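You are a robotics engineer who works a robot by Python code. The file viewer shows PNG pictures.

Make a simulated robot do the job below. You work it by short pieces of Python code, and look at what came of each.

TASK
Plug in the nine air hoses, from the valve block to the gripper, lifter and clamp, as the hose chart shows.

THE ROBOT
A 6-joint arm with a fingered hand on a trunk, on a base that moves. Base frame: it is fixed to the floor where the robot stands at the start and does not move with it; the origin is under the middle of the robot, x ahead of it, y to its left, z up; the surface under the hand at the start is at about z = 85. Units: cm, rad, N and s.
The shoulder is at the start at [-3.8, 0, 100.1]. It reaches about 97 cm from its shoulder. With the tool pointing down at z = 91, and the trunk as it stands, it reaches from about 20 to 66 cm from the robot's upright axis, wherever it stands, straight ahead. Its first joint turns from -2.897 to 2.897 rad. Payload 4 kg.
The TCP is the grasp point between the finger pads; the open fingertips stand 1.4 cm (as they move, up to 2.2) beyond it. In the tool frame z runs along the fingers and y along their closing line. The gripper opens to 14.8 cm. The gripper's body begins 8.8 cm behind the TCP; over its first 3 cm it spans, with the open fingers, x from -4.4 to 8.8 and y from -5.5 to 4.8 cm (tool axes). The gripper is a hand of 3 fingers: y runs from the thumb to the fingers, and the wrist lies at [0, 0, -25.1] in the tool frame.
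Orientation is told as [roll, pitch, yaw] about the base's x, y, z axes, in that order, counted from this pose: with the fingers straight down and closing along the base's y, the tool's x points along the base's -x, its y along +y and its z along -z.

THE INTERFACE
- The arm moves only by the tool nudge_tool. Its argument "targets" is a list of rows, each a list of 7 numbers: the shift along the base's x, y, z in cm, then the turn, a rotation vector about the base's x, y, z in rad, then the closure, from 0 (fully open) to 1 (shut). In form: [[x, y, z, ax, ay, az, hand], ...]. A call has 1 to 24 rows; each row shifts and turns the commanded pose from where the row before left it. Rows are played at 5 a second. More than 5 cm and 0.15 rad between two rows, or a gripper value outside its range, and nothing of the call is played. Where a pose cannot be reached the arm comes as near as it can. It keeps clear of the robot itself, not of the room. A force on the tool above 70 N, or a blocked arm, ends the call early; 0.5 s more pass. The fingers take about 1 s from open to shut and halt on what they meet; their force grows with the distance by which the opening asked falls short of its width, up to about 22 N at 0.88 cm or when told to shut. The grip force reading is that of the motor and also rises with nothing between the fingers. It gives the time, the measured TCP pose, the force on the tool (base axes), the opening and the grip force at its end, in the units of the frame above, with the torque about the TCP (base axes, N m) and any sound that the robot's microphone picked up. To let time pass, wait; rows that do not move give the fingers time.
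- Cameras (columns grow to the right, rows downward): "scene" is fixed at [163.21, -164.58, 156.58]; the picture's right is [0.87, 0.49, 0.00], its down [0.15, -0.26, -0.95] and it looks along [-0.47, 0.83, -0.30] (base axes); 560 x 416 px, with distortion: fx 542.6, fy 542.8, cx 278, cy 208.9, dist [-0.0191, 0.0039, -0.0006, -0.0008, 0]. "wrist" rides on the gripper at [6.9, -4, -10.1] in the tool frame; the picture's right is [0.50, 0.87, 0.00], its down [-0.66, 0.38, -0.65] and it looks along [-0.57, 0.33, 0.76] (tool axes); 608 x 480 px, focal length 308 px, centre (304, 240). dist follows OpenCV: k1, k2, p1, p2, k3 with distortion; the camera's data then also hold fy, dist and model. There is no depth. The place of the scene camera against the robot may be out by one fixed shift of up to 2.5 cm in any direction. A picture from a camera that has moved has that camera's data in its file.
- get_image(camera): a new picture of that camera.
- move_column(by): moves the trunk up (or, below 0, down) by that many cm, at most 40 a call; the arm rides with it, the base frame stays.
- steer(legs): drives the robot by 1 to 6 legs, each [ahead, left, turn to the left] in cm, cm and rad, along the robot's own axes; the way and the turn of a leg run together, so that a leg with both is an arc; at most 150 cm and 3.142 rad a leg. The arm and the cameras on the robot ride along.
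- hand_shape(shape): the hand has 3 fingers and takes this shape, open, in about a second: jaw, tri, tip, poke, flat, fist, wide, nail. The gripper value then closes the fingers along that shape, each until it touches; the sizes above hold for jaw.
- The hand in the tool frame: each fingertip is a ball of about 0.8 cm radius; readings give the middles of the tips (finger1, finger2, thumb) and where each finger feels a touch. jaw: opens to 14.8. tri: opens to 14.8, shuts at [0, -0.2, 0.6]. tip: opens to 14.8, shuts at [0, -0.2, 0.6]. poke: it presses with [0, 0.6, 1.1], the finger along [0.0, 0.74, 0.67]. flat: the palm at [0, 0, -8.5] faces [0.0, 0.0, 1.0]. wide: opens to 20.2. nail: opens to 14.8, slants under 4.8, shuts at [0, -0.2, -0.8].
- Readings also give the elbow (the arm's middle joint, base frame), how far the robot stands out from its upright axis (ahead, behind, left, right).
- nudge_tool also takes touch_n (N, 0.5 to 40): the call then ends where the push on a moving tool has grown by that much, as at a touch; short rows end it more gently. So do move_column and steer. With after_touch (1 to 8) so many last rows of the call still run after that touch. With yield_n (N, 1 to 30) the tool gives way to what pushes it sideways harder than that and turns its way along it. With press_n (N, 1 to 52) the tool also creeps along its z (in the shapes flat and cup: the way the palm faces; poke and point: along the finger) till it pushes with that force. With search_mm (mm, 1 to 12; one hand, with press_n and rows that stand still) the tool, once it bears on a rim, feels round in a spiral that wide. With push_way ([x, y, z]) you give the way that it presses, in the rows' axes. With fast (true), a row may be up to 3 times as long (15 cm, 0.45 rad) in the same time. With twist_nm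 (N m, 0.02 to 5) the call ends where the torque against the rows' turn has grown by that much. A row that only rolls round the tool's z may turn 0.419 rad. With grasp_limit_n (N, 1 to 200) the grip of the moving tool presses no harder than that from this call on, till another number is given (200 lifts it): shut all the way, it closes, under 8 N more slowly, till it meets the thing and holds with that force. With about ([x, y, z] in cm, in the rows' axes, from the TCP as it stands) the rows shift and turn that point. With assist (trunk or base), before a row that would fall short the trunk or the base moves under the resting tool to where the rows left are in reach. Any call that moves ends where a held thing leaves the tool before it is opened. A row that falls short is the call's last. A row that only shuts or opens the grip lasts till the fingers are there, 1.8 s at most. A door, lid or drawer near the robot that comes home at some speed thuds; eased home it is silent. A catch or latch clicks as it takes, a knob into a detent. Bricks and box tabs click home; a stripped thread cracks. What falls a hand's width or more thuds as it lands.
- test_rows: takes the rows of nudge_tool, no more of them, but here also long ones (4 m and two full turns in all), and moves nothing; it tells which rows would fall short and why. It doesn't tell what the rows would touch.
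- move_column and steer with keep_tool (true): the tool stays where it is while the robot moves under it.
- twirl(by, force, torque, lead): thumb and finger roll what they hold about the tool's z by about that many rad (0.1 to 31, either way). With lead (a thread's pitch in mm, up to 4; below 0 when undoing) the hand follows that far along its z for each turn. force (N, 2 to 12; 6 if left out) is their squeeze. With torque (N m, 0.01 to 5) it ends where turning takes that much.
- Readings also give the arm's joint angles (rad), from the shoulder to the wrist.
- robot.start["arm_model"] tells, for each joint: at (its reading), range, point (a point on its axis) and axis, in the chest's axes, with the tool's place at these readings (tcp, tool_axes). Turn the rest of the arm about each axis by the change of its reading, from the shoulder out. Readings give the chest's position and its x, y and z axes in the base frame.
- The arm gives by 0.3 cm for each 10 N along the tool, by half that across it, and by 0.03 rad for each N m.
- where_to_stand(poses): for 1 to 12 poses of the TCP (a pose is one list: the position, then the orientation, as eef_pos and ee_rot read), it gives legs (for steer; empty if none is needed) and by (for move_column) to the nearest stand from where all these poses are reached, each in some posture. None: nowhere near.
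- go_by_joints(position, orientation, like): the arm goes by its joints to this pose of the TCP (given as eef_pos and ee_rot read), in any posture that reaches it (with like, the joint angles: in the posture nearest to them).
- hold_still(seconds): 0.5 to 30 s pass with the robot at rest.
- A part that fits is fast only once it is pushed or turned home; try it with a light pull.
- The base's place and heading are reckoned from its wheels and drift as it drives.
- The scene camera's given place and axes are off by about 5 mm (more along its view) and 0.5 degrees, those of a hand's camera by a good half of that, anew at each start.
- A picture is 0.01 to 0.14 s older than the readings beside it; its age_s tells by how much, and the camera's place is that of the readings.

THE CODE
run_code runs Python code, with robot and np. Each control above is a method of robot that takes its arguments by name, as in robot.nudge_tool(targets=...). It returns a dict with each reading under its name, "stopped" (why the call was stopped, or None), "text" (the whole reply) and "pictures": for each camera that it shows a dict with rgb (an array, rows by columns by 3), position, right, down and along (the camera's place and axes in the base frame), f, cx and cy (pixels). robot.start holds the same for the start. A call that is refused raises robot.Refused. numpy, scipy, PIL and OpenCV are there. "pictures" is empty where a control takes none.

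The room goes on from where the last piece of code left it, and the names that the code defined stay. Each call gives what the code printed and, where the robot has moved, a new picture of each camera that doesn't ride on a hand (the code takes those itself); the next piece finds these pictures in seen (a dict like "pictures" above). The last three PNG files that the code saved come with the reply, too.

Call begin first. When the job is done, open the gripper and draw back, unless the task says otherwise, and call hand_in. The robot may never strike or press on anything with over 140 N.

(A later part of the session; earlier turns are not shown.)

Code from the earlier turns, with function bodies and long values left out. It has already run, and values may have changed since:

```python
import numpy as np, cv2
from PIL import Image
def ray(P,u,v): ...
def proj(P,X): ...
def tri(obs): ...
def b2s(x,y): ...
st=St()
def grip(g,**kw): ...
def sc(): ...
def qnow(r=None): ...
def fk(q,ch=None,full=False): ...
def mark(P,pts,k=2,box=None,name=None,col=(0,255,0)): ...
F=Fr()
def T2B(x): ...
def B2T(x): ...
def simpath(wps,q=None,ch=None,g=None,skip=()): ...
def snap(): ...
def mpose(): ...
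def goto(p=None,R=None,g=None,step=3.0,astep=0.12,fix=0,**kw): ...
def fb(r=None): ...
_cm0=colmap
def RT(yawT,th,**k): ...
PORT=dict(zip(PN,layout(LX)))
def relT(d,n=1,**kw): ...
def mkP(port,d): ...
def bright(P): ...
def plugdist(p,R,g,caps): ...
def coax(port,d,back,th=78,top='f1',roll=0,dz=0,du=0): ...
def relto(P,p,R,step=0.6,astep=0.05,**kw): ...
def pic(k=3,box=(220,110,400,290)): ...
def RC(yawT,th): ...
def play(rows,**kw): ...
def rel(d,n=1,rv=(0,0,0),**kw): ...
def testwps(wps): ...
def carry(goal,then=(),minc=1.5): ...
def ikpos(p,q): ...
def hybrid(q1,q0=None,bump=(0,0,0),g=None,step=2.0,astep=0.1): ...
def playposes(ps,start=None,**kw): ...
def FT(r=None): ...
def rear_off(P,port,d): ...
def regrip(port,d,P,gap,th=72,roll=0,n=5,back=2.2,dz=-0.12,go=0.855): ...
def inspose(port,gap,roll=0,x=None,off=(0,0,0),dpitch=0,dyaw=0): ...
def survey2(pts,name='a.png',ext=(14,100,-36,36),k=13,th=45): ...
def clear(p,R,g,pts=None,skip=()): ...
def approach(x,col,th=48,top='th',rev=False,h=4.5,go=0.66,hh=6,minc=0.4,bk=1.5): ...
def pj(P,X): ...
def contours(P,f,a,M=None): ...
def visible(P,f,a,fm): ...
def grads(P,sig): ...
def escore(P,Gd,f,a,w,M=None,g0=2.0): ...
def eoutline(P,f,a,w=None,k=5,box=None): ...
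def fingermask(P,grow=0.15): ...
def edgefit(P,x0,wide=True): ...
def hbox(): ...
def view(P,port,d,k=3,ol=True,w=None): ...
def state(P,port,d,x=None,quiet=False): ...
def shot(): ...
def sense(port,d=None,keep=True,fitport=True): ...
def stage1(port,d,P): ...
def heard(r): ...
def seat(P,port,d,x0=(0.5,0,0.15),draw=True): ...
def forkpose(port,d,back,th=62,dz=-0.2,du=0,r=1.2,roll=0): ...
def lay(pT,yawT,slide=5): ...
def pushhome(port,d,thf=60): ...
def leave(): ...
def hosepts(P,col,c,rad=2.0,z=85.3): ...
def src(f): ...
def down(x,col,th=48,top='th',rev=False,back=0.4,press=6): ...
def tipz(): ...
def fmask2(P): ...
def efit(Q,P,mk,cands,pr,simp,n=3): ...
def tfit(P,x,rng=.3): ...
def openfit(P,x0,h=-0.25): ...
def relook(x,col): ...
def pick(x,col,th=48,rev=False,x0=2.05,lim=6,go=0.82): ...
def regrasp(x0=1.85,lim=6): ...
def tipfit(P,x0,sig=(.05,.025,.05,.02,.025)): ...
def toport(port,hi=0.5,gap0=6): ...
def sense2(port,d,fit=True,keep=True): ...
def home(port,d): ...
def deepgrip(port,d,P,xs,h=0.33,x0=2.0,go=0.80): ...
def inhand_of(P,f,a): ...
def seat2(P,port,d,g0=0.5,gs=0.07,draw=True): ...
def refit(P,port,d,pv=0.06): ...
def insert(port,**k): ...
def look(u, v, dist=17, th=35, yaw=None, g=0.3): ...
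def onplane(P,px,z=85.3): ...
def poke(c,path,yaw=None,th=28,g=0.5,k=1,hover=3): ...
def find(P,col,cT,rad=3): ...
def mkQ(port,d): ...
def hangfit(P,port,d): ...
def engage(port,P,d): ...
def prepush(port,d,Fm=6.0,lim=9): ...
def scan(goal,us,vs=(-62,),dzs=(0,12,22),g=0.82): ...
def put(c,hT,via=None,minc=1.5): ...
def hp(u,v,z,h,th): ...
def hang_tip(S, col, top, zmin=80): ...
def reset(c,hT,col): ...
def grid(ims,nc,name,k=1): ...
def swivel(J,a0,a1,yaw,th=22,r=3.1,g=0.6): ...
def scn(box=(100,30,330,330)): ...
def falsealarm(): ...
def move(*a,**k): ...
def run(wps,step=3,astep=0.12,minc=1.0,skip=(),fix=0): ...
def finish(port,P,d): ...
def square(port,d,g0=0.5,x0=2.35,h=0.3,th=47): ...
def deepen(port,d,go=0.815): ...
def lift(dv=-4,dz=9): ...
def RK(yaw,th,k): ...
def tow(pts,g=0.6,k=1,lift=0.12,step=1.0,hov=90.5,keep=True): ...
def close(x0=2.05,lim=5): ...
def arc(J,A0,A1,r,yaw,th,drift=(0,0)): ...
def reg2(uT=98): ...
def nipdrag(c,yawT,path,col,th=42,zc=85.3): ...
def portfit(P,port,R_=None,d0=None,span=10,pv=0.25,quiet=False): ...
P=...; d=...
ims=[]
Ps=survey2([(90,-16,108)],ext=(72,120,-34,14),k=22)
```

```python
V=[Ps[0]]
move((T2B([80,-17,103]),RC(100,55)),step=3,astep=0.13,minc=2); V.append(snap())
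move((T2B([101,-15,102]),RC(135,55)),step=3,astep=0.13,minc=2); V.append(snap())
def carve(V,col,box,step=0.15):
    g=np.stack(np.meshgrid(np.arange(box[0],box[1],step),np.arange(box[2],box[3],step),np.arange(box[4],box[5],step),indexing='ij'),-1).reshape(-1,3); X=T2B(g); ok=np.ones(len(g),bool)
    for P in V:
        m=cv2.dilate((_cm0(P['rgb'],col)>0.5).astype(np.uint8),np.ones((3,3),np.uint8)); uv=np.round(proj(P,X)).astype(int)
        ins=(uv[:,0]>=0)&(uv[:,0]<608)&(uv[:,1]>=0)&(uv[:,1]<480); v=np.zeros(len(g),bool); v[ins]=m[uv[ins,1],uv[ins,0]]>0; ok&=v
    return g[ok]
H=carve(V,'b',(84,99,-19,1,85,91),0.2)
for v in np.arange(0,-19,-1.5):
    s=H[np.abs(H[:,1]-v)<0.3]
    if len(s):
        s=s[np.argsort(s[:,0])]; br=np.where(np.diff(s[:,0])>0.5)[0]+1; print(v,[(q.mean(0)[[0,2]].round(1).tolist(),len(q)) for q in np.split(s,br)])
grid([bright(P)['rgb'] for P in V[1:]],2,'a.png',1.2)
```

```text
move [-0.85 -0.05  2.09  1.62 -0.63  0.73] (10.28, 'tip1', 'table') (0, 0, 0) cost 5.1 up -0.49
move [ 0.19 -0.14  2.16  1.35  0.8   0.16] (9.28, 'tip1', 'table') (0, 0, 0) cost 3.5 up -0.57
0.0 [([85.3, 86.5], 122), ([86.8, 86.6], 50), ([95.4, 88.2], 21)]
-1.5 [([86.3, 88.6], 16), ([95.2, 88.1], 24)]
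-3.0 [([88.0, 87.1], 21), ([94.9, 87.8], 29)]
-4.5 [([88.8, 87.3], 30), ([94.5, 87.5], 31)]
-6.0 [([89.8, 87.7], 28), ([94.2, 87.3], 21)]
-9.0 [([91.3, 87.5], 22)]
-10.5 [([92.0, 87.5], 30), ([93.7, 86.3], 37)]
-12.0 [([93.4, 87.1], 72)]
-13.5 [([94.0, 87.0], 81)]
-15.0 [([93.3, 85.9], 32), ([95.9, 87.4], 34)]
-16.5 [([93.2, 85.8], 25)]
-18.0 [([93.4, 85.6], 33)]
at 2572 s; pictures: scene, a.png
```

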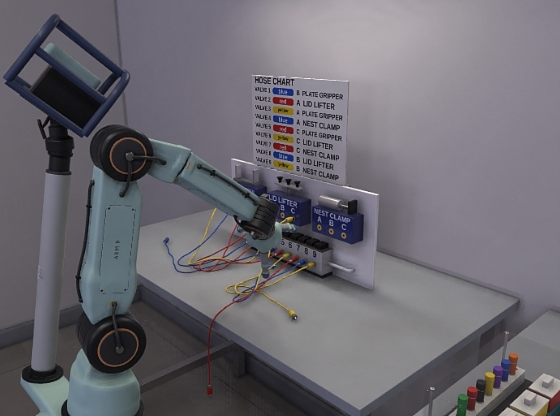

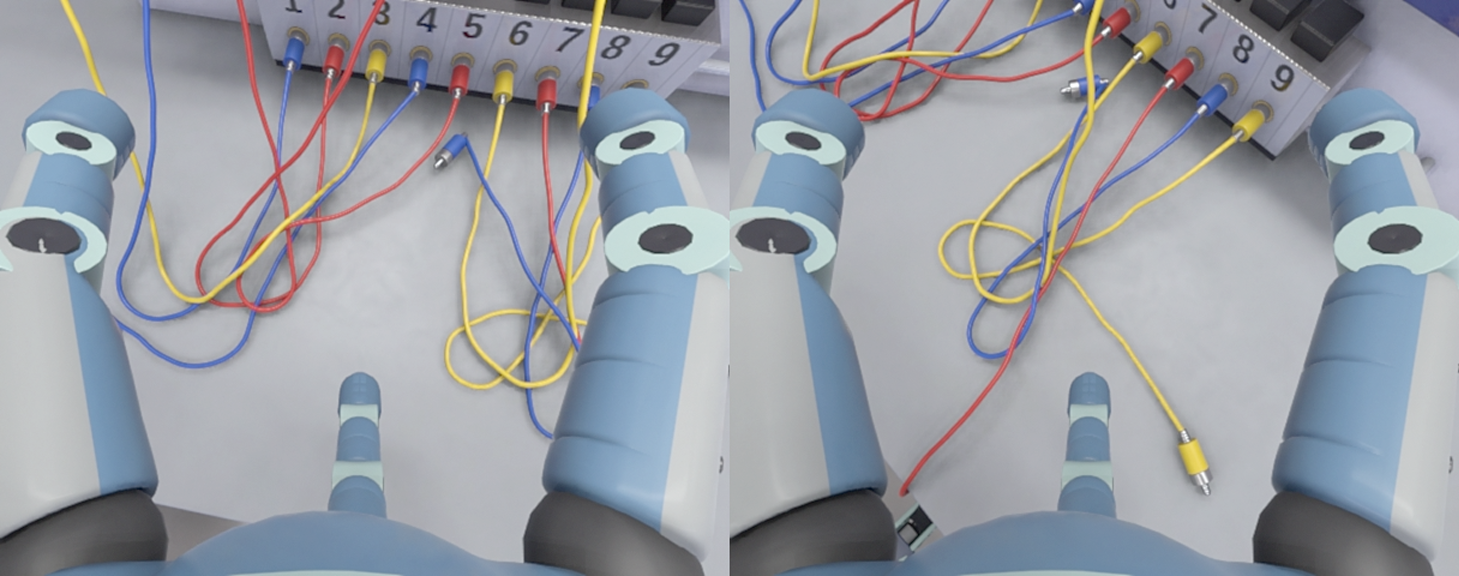

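```python
for col,box in (('y',(85,99,-19,3,85,103)),('r',(78,99,-19,3,85,92))):
    H=carve(V,col,box,0.25); print(col)
    for v in np.arange(2,-17,-2):
        s=H[np.abs(H[:,1]-v)<0.3]
        if len(s):
            from scipy.cluster.hierarchy import fclusterdata
            lab=fclusterdata(s[:,[0,2]],0.6,'distance') if len(s)>1 else np.array([1])
            print(v,[(s[lab==l].mean(0)[[0,2]].round(1).tolist(),int((lab==l).sum())) for l in np.unique(lab) if (lab==l).sum()>2])
```

```text
y
2 [([88.3, 88.9], 50)]
0 [([88.3, 88.0], 39)]
-2 [([88.2, 87.4], 55)]
-4 [([87.9, 86.0], 4), ([90.4, 97.4], 33)]
-6 [([88.1, 85.7], 30), ([92.4, 94.7], 27), ([97.2, 87.4], 25)]
-8 [([87.9, 85.5], 27), ([92.9, 92.7], 24), ([97.0, 86.9], 26)]
-10 [([87.6, 85.5], 22), ([96.2, 86.2], 43), ([93.5, 90.9], 26), ([93.0, 94.4], 10)]
-12 [([87.7, 85.4], 21), ([94.5, 88.8], 43), ([95.3, 86.4], 6)]
-14 [([92.3, 93.1], 12), ([90.3, 89.4], 15), ([94.1, 90.3], 24), ([93.8, 88.2], 5), ([88.1, 85.6], 23), ([90.8, 86.1], 113), ([94.4, 85.6], 22), ([95.8, 87.8], 56)]
-16 [([88.2, 85.7], 83), ([96.2, 86.6], 5), ([93.7, 85.8], 3)]
r
2 [([92.0, 88.9], 33), ([84.5, 88.9], 32)]
0 [([83.8, 88.2], 39), ([92.3, 88.5], 23)]
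-2 [([92.8, 88.2], 24), ([82.7, 87.5], 45)]
-4 [([81.3, 87.2], 43)]
-6 [([79.2, 87.0], 74), ([93.6, 87.6], 25)]
-8 [([94.2, 87.4], 25), ([78.1, 88.0], 6)]
-10 [([95.0, 87.2], 25)]
at 2572 s; pictures: none, as the robot has not moved
```

```python
Hp=T2B([90.75,-7.9,87.6]); Rh=RT(42,55,top='th'); ph=Hp-Rh@np.array([0,-0.15,-0.45])
grip(0.8,grasp_limit_n=6); ims=[]
move((T2B([88,-20,104]),RT(80,52,top='th')),step=2.5,astep=0.12)
move((ph-8*Rh[:,2],Rh),then=[(ph,Rh)],step=2,astep=0.1)
for k in (3.5,1.8):
    run([(ph-k*Rh[:,2],Rh)],step=1,minc=0.1,fix=1); P=snap(); ims.append(mark(bright(P),[Hp,T2B([89.8,-6,87.7]),T2B([92,-10.5,87.5])],2,(170,70,450,340)))
grid(ims,3,'a.png')
```

```text
move [-0.89 -0.13  2.13  1.84 -0.93  1.82] (13.79, 'kn1', 'table') (0, 0, 0) cost 5.0 up -0.58
move [-0.82  0.5   1.61  1.97 -1.33  2.23] (4.87, 'tip1', 'table') (0, 0, 0) cost 2.2 up -0.57
at 2585 s; pictures: scene, a.png
```

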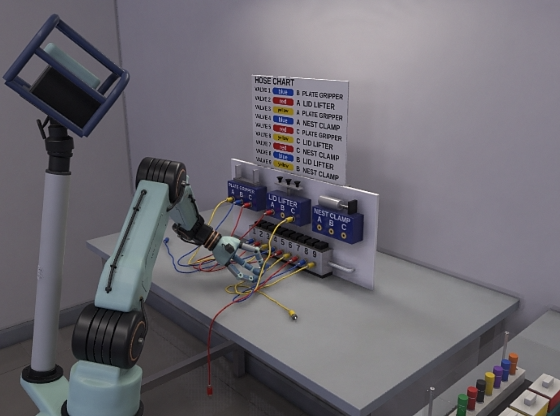

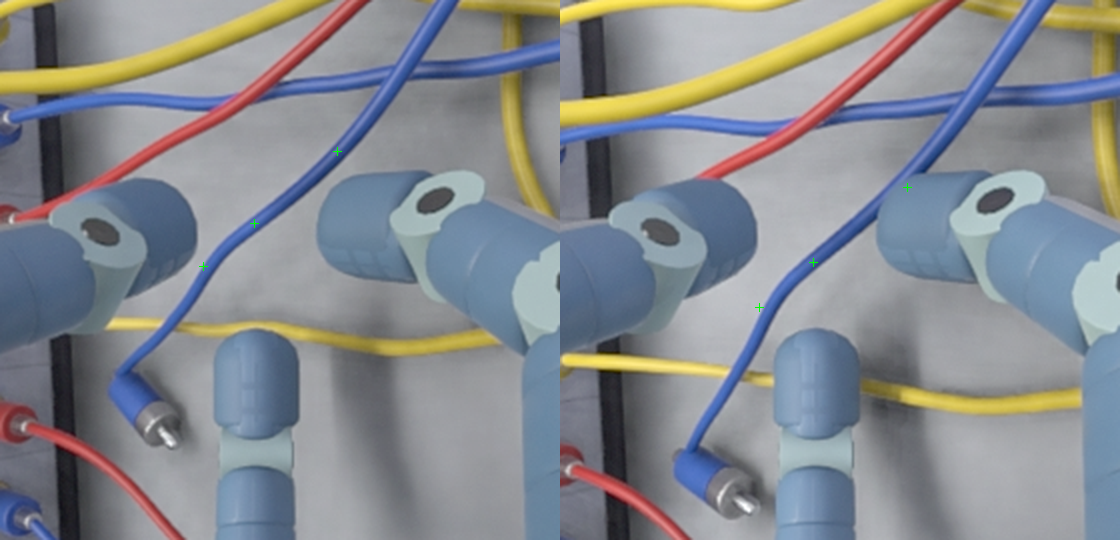

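```python
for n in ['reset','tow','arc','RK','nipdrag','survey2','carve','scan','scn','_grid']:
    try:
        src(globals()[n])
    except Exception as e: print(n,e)
P=snap(); Image.fromarray(mark(bright(P),[Hp],2)).save('a.png'); fb(); print(B2T(mpose()[0]),B2T(ph))
```

```text
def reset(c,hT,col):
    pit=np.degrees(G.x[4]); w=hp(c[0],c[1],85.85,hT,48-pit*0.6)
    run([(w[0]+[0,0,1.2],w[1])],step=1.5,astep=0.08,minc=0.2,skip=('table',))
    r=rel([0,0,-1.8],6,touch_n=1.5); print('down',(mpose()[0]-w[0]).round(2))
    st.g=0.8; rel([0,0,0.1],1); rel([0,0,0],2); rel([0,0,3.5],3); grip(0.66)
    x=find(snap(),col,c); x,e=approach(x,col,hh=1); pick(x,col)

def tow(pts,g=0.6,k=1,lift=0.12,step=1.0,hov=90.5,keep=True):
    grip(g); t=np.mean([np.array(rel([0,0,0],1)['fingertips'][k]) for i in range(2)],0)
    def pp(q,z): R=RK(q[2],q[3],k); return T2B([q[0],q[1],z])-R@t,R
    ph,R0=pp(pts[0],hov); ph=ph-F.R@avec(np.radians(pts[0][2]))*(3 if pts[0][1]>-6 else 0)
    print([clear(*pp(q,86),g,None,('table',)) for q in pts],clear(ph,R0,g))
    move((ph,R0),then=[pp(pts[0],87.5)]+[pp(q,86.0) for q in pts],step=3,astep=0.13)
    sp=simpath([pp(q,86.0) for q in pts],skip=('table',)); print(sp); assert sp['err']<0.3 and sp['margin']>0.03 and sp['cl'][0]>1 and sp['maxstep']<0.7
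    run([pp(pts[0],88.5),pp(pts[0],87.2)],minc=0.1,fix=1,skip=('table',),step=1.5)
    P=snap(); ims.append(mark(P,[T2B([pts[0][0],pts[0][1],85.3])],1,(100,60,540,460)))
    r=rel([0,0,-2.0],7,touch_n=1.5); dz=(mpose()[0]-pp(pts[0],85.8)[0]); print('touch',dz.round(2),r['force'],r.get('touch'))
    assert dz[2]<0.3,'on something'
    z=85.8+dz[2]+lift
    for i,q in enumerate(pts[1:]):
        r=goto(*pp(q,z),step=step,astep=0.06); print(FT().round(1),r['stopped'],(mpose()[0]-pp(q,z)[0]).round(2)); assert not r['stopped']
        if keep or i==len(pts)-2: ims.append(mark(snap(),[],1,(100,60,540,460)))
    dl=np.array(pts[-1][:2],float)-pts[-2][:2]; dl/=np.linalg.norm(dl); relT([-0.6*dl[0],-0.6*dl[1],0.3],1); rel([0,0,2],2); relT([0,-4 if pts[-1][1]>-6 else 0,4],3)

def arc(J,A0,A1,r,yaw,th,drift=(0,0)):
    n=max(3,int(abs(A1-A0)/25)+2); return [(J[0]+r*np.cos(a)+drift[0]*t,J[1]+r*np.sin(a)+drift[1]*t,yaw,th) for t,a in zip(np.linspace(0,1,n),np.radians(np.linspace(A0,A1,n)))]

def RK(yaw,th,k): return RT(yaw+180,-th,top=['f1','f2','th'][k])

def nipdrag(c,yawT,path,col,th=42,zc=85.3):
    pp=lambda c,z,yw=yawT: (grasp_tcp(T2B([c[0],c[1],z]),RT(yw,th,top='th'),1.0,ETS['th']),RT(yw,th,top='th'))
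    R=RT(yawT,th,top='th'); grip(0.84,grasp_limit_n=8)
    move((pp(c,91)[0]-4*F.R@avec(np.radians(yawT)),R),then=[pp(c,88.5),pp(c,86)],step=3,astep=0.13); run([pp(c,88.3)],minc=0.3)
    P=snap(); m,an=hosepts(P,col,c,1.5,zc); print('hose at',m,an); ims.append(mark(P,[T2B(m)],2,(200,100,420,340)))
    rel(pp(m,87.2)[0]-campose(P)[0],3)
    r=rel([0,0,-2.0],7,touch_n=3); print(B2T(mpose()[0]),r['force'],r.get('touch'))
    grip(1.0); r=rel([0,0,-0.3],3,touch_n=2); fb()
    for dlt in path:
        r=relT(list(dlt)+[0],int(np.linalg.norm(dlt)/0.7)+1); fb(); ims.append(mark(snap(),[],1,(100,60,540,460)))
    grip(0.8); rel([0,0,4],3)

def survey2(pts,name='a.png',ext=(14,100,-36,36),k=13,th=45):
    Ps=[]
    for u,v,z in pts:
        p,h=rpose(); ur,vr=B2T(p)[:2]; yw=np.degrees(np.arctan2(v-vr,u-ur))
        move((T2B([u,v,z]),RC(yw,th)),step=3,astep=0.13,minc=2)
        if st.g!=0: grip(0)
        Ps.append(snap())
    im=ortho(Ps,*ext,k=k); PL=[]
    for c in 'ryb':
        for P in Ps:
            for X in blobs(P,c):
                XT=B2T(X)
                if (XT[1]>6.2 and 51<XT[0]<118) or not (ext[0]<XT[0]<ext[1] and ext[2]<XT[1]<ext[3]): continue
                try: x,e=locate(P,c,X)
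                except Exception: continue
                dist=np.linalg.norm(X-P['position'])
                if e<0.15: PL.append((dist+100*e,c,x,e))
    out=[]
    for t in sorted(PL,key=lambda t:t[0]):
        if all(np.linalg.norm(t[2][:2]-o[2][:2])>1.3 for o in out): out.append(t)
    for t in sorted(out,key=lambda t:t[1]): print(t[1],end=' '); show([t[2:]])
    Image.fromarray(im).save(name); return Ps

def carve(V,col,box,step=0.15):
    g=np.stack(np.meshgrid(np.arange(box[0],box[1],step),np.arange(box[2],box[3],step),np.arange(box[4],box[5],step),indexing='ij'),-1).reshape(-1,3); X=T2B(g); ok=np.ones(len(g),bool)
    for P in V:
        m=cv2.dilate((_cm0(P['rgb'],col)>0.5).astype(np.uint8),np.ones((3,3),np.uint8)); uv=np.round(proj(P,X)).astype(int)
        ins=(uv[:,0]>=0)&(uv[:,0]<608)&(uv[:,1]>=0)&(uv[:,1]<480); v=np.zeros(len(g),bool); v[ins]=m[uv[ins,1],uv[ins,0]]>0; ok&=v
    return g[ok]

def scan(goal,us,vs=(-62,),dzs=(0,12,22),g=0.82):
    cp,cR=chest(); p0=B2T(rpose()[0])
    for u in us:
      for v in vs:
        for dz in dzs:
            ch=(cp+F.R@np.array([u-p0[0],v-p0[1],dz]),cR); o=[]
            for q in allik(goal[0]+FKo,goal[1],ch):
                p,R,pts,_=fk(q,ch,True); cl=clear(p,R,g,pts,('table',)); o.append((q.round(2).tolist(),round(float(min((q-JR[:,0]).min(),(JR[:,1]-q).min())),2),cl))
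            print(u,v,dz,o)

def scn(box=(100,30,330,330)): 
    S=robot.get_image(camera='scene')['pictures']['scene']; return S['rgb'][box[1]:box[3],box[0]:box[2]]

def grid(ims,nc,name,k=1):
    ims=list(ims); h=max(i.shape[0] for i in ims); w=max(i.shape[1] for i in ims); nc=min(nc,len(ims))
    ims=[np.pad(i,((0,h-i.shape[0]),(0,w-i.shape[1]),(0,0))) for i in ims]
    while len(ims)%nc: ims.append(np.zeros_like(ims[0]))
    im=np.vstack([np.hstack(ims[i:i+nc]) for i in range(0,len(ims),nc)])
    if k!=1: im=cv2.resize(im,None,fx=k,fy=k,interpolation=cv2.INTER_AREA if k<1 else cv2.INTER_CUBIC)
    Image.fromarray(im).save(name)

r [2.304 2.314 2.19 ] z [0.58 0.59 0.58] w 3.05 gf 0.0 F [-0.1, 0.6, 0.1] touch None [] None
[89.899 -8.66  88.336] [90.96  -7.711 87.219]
at 2585 s; pictures: a.png
```

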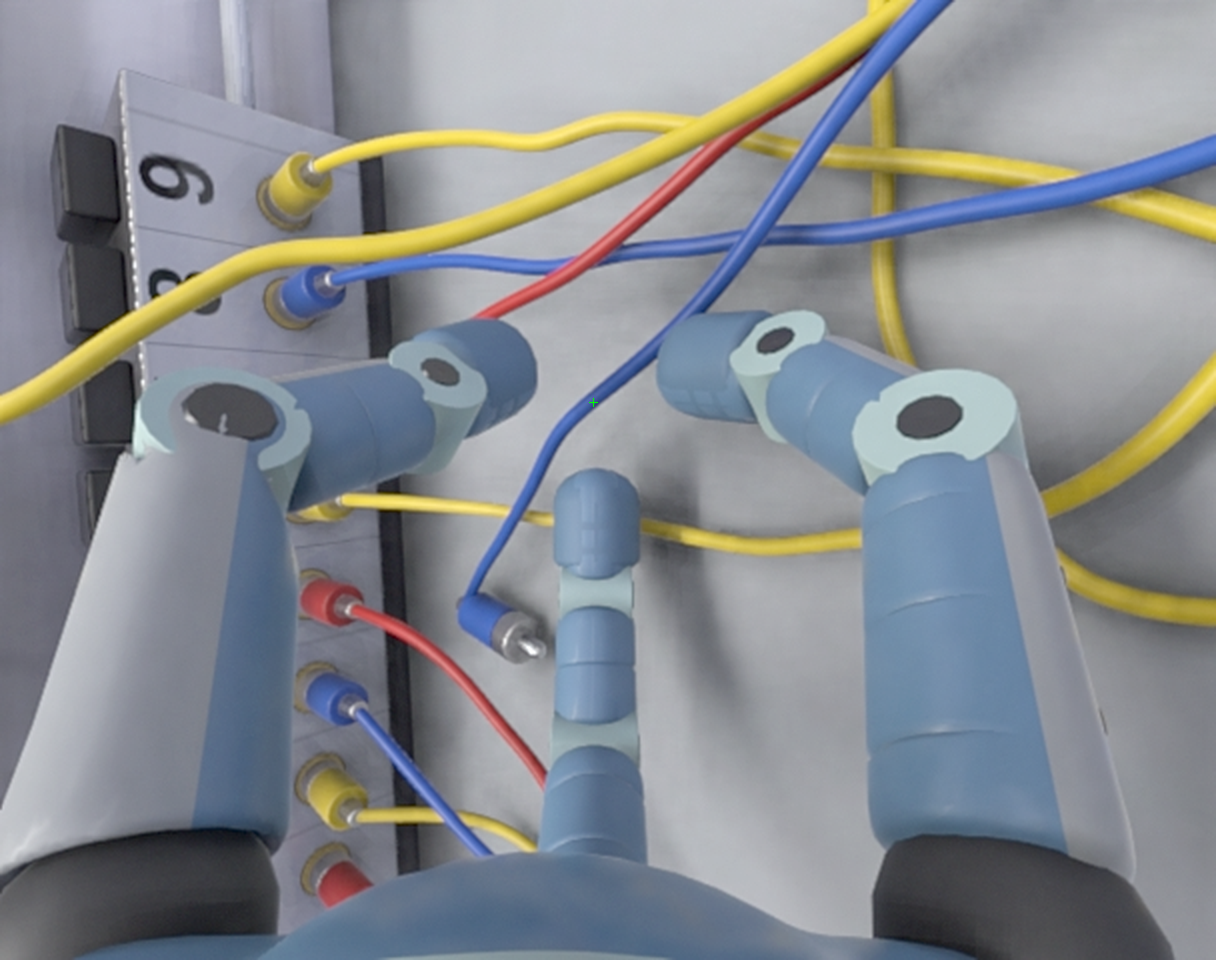

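```python
ims=[]
r=goto(ph,Rh,step=0.5,touch_n=3); fb(); pic(2,(150,80,450,380))
grip(0.9,grasp_limit_n=5); fb(); pic(2,(150,80,450,380))
grip(1.0,grasp_limit_n=7); rel([0,0,0],2); fb(); pic(2,(150,80,450,380))
grid(ims,3,'a.png')
```

```text
r [2.304 2.314 2.19 ] z [0.58 0.59 0.58] w 3.05 gf 0.1 F [0.3, -0.5, 0.1] touch None [] None
r [1.172 1.173 1.341] z [0.35 0.43 0.38] w 1.71 gf 5.1 F [0.3, 0.3, 0.2] touch None [] None
r [0.635 0.594 0.535] z [0.75 0.79 0.65] w 0.0 gf 6.8 F [0.7, -0.8, 0.7] touch None [] None
at 2590 s; pictures: scene, a.png
```

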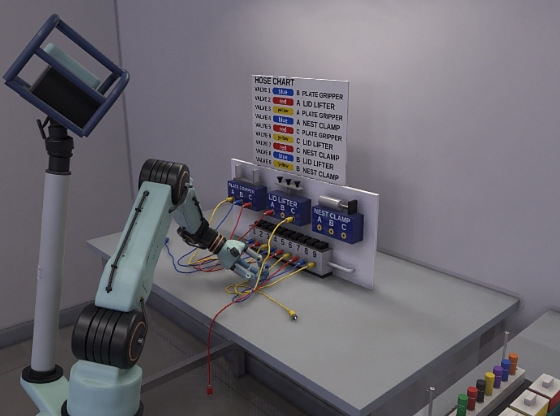

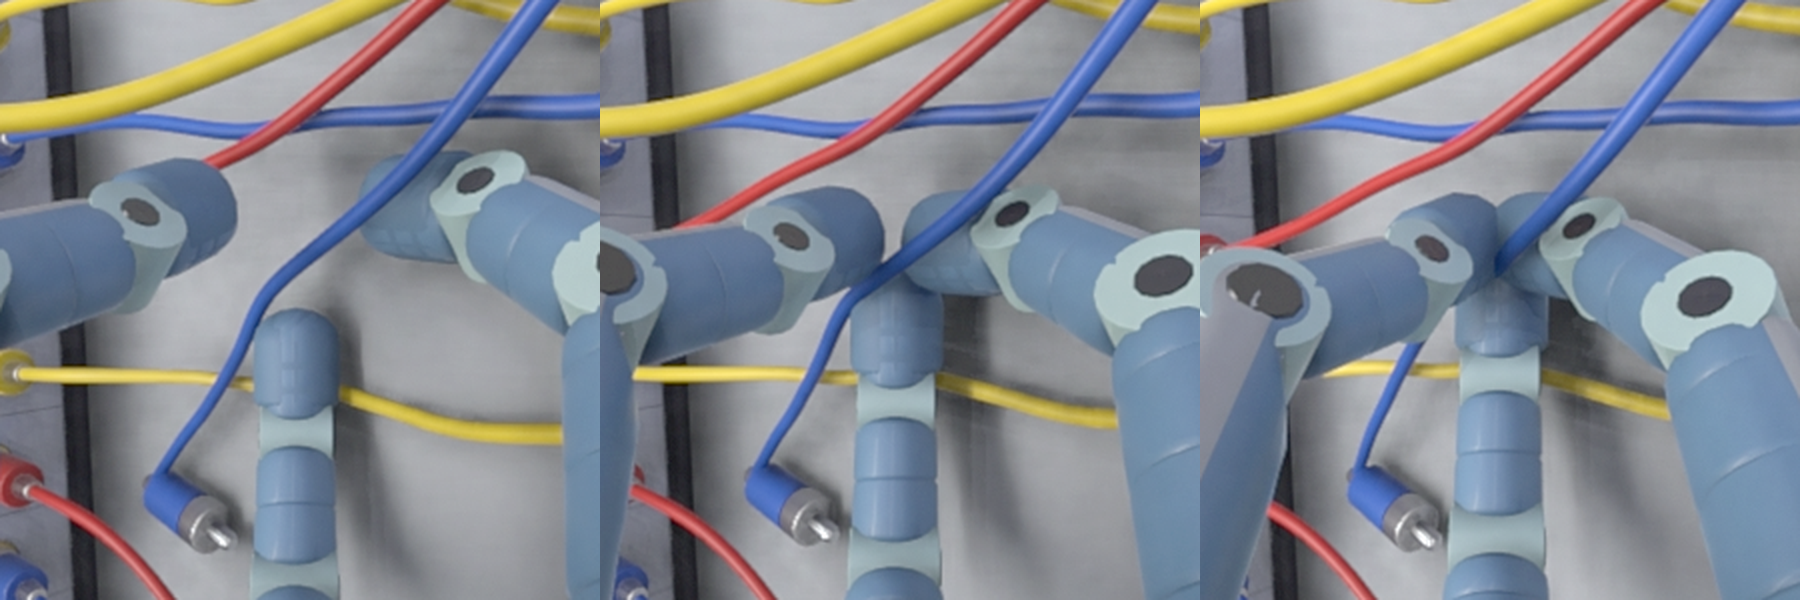

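```python
ims=[]
for d in ([-1,-0.5,2],[-2,-1,3]):
    r=relT(d,4); fb(); ims.append(mark(bright(snap()),[],1))
print(B2T(mpose()[0]))
ims.append(cv2.resize(scn((170,190,350,340)),None,fx=3.2,fy=3.2,interpolation=cv2.INTER_CUBIC))
grid(ims,3,'a.png')
```

```text
r [0.681 0.594 0.535] z [0.65 0.79 0.65] w 0.0 gf 7.0 F [0.9, 0.3, -0.5] touch None [] None
r [0.681 0.594 0.535] z [0.65 0.79 0.65] w 0.0 gf 7.2 F [0.4, -1.1, -1.2] touch None [] None
[87.8   -9.237 92.2  ]
at 2593 s; pictures: scene, a.png
```

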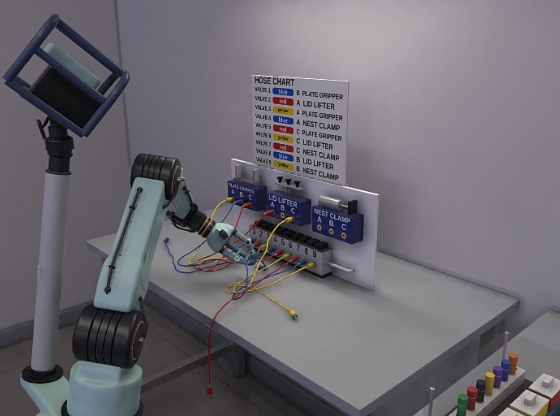

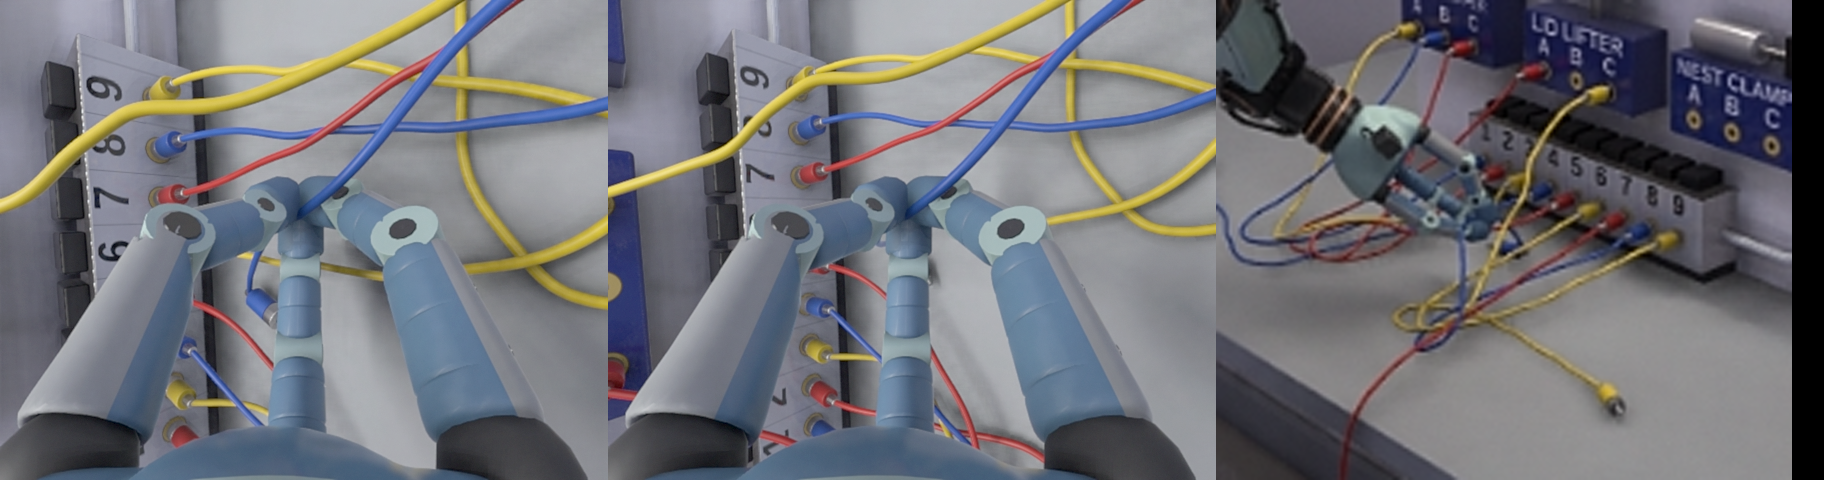

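```python
ims=[]
for d in ([-2,-1,3.5],[-2.5,-1,2.5]):
    r=relT(d,5); fb(); ims.append(mark(bright(snap()),[],1)); ims.append(cv2.resize(scn((170,190,350,340)),None,fx=3.2,fy=3.2,interpolation=cv2.INTER_CUBIC))
print(B2T(mpose()[0]))
grid(ims,2,'a.png')
```

```text
r [0.681 0.594 0.535] z [0.65 0.79 0.65] w 0.0 gf 7.3 F [-0.2, 0.6, -0.9] touch None [] None
r [0.681 0.594 0.535] z [0.65 0.79 0.65] w 0.0 gf 7.4 F [-0.6, -0.9, 0.0] touch None [] None
[ 83.376 -11.194  98.156]
at 2597 s; pictures: scene, a.png
```

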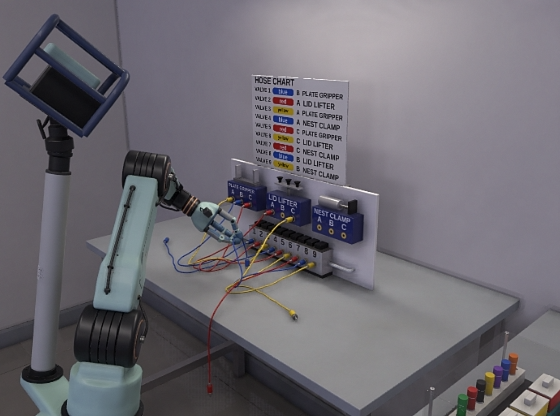

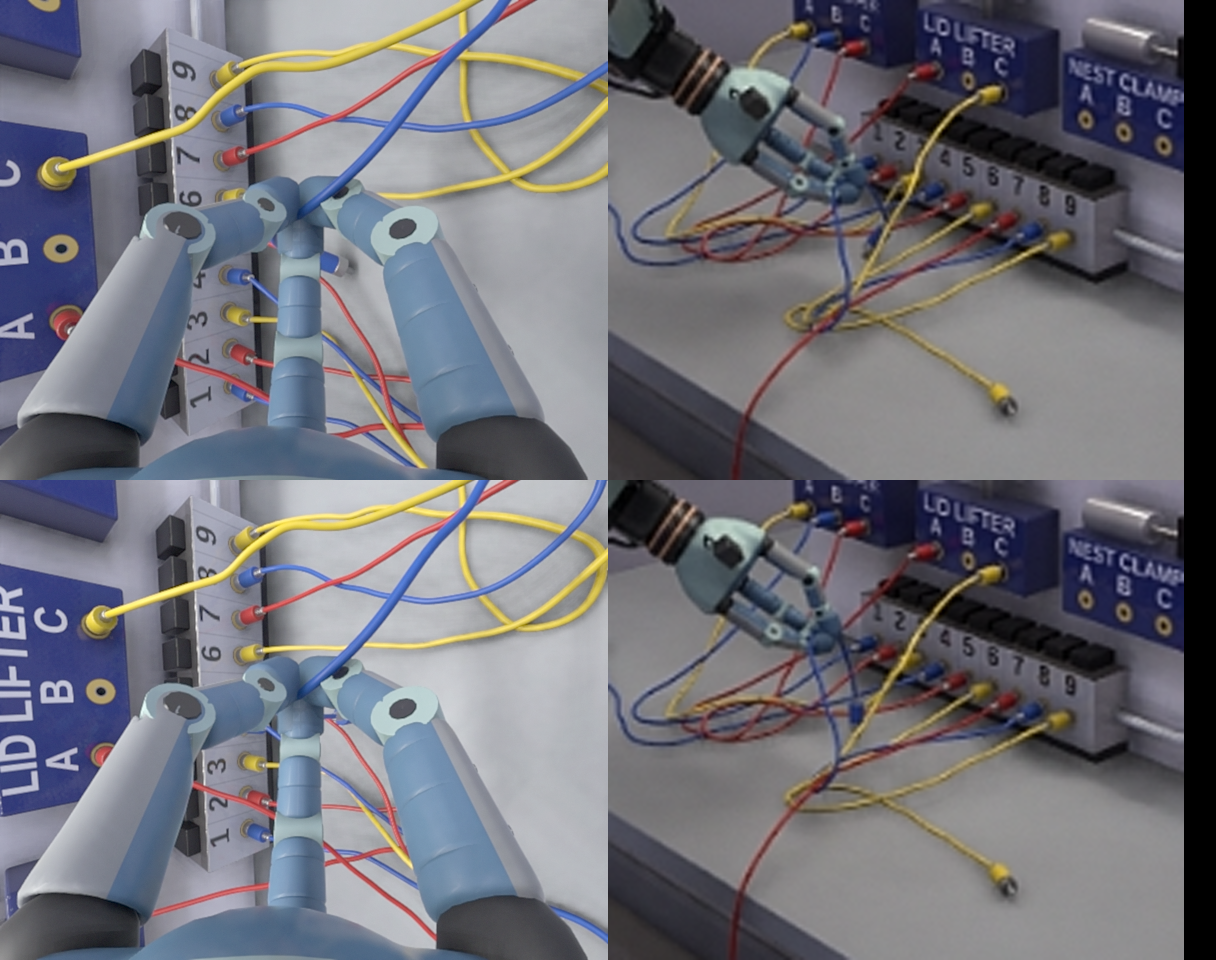

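```python
ims=[]
r=relT([-1,-6,0],7); fb(); robot.hold_still(seconds=1.0); P=snap(); S=robot.get_image(camera='scene')['pictures']['scene']
ims.append(mark(bright(P),[],1.5)); ims.append(mark(S,[],5,(190,200,330,330)))
print(B2T(mpose()[0]))
grid(ims,2,'a.png')
```

```text
r [0.681 0.594 0.535] z [0.65 0.79 0.65] w 0.0 gf 7.8 F [-0.6, 1.1, -0.2] touch None [] None
[ 82.389 -17.112  98.103]
at 2603 s; pictures: scene, a.png
```

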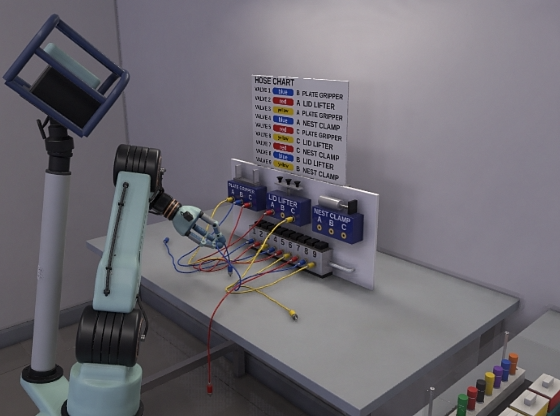

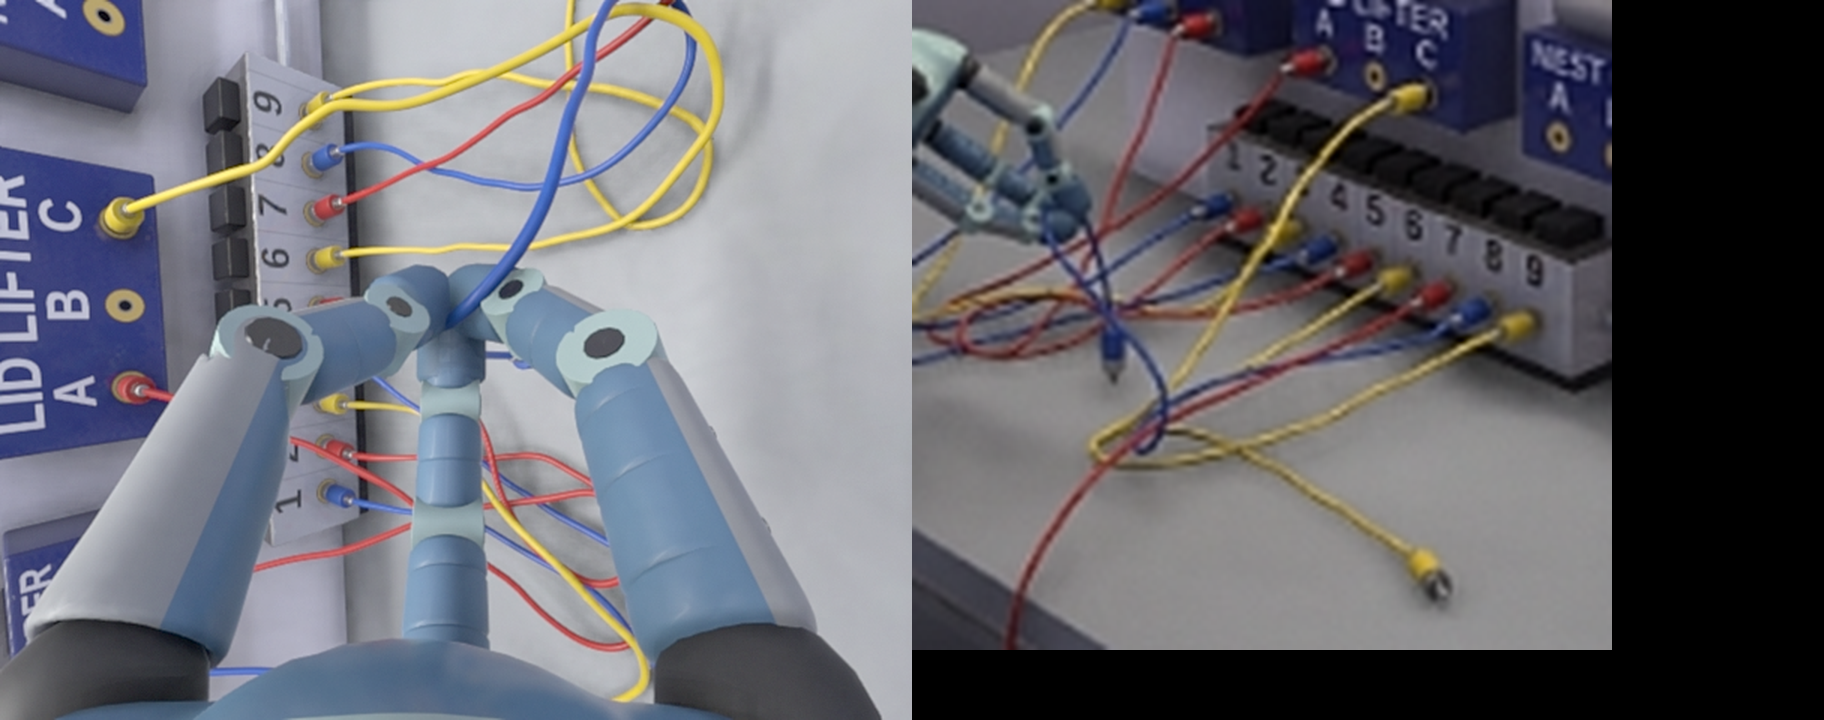

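```python
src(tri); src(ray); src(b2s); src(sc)
print(proj(S,T2B(PORT['lB'])),(190+(1375-912)/5,200+77/5))
print(proj(S,T2B(PORT['cA'])),(190+(1558-912)/5,200+137/5))
```

```text
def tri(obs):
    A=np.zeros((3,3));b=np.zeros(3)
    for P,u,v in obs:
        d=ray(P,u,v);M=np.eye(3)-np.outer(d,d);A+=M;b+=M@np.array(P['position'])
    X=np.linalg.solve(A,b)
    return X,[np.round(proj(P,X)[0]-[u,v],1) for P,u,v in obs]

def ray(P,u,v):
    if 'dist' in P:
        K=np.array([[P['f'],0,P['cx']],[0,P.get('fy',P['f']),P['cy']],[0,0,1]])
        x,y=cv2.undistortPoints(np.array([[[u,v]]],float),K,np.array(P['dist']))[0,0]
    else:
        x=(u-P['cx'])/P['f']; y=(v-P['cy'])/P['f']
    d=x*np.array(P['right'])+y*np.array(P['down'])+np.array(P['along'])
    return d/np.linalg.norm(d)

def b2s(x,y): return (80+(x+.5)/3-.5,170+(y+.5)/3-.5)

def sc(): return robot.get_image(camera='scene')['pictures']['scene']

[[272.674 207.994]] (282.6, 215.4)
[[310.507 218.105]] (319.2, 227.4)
at 2603 s; pictures: none, as the robot has not moved
```

```python
X,e=tri([(P,348,240),(S,230.2-9.8,269-7.8)]); print(B2T(X),e)
X2,e=tri([(P,348,240),(S,230.2-9.8,277-7.8)]); print(B2T(X2),e)
print(qnow(), clear(*mpose(),1.0,fk(qnow(),None,True)[2]))
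```

```text
[ 80.449 -12.999  87.703] [array([13. ,  4.8]), array([ 2.5, -2. ])]
[ 79.988 -11.843  84.924] [array([20.8,  7.4]), array([ 4.4, -3.5])]
[-0.96   0.419  1.583  2.044 -1.487  2.182] (11.63, 'tip0', 'table')
at 2603 s; pictures: none, as the robot has not moved
```

```python
ims=[]
print(simpath([(mpose()[0]+F.R@np.array([0,-8.5,-9.5]),mpose()[1])]))
for d in ([0,0,-1.5],[0,-1.5,-0.8],[0,-2,-1.4],[0,-2,-2.5]):
    r=relT(d,4); print(B2T(mpose()[0]),FT()); ims.append(mark(bright(snap()),[],1.2,(150,60,550,420))); ims.append(mark(sc(),[],3.6,(170,210,300,330)))
grid(ims,4,'a.png')
```

```text
{'q': array([-1.07,  0.48,  1.85,  2.07, -1.42,  2.51]), 'maxstep': 0.04, 'margin': 0.49, 'err': 0.0, 'min5': 1.42, 'cl': (2.13, 'tip1', 'table')}
[ 82.369 -17.157  96.544] [ 1.06  -0.188  0.9  ]
[ 82.473 -18.709  95.743] [ 0.865 -0.229 -0.9  ]
[ 82.497 -20.667  94.328] [-0.453  0.212 -0.3  ]
[ 82.526 -22.678  91.829] [-1.131 -0.95  -0.6  ]
at 2610 s; pictures: scene, a.png
```

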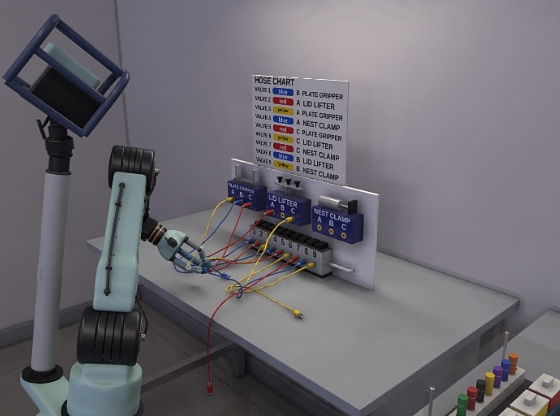

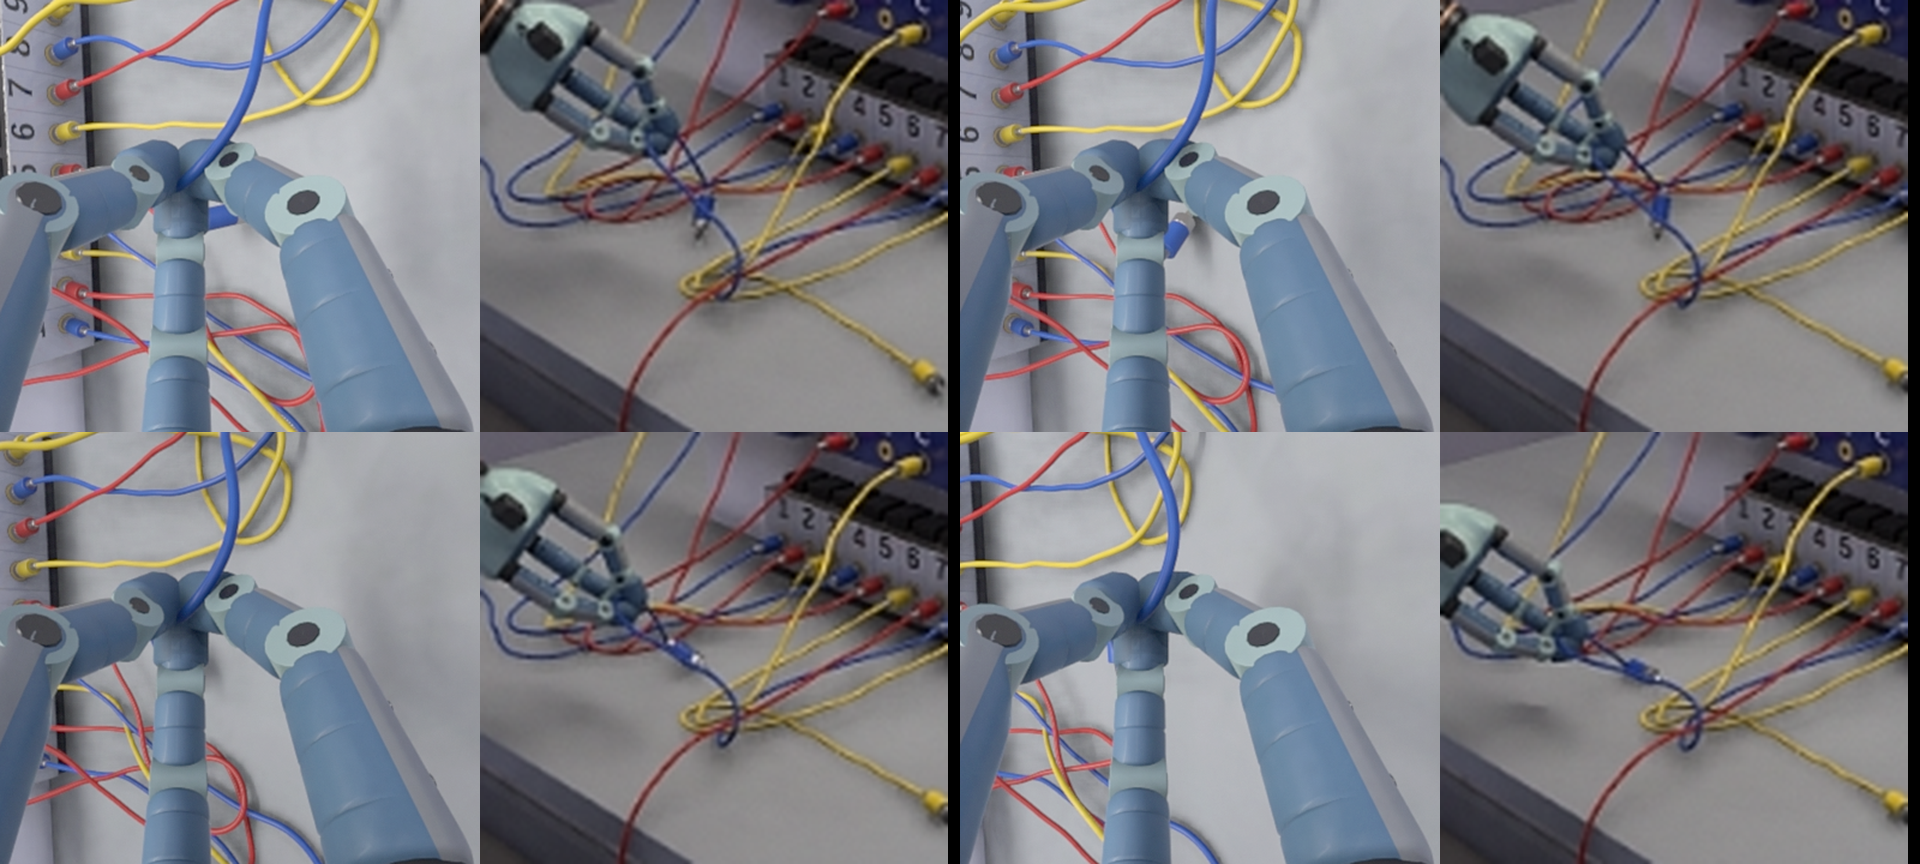

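```python
ims=[]
for d in ([0.5,-2,-1.5],[0.5,-2,-1.5]):
    r=relT(d,4); print(B2T(mpose()[0]),FT()); ims.append(mark(bright(snap()),[],1.2,(150,60,550,420))); ims.append(mark(sc(),[],3.6,(170,210,300,330)))
grid(ims,4,'a.png'); print(qnow())
```

```text
[ 82.968 -24.699  90.368] [-0.591  0.388 -0.4  ]
[ 83.45  -26.619  88.786] [ 0.486  0.612 -0.4  ]
[-1.077  0.445  1.901  2.066 -1.41   2.532]
at 2613 s; pictures: scene, a.png
```

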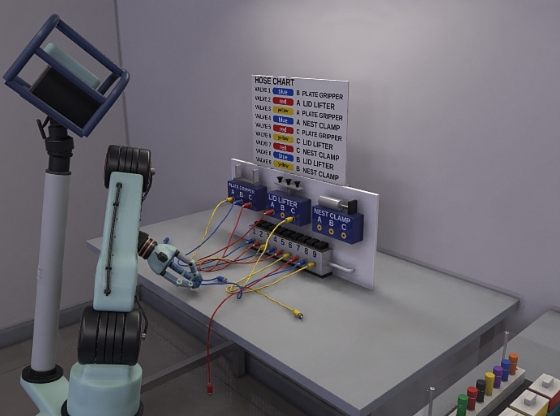

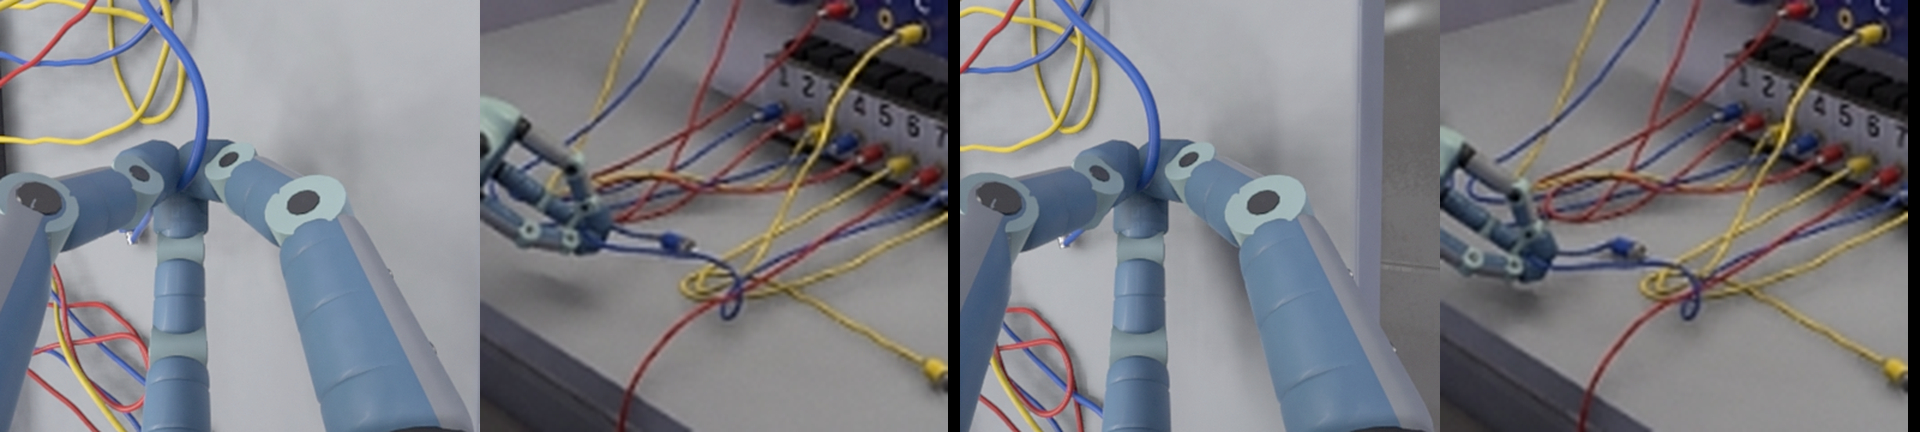

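```python
ims=[]
for d in ([1.0,-1.5,-0.6],[1.0,-1.2,-0.4]):
    r=relT(d,4); print(B2T(mpose()[0]),FT()); ims.append(mark(bright(snap()),[],1.2,(150,60,550,420))); ims.append(mark(sc(),[],3.6,(170,210,300,330)))
grid(ims,4,'a.png'); print(qnow(),tipz())
```

```text
[ 84.488 -28.025  88.291] [0.  0.  0.8]
[ 85.379 -29.286  87.88 ] [ 0.257 -0.253 -0.1  ]
[-1.103  0.412  2.014  2.072 -1.388  2.615] [87.15 87.14 87.94]
at 2615 s; pictures: scene, a.png
```

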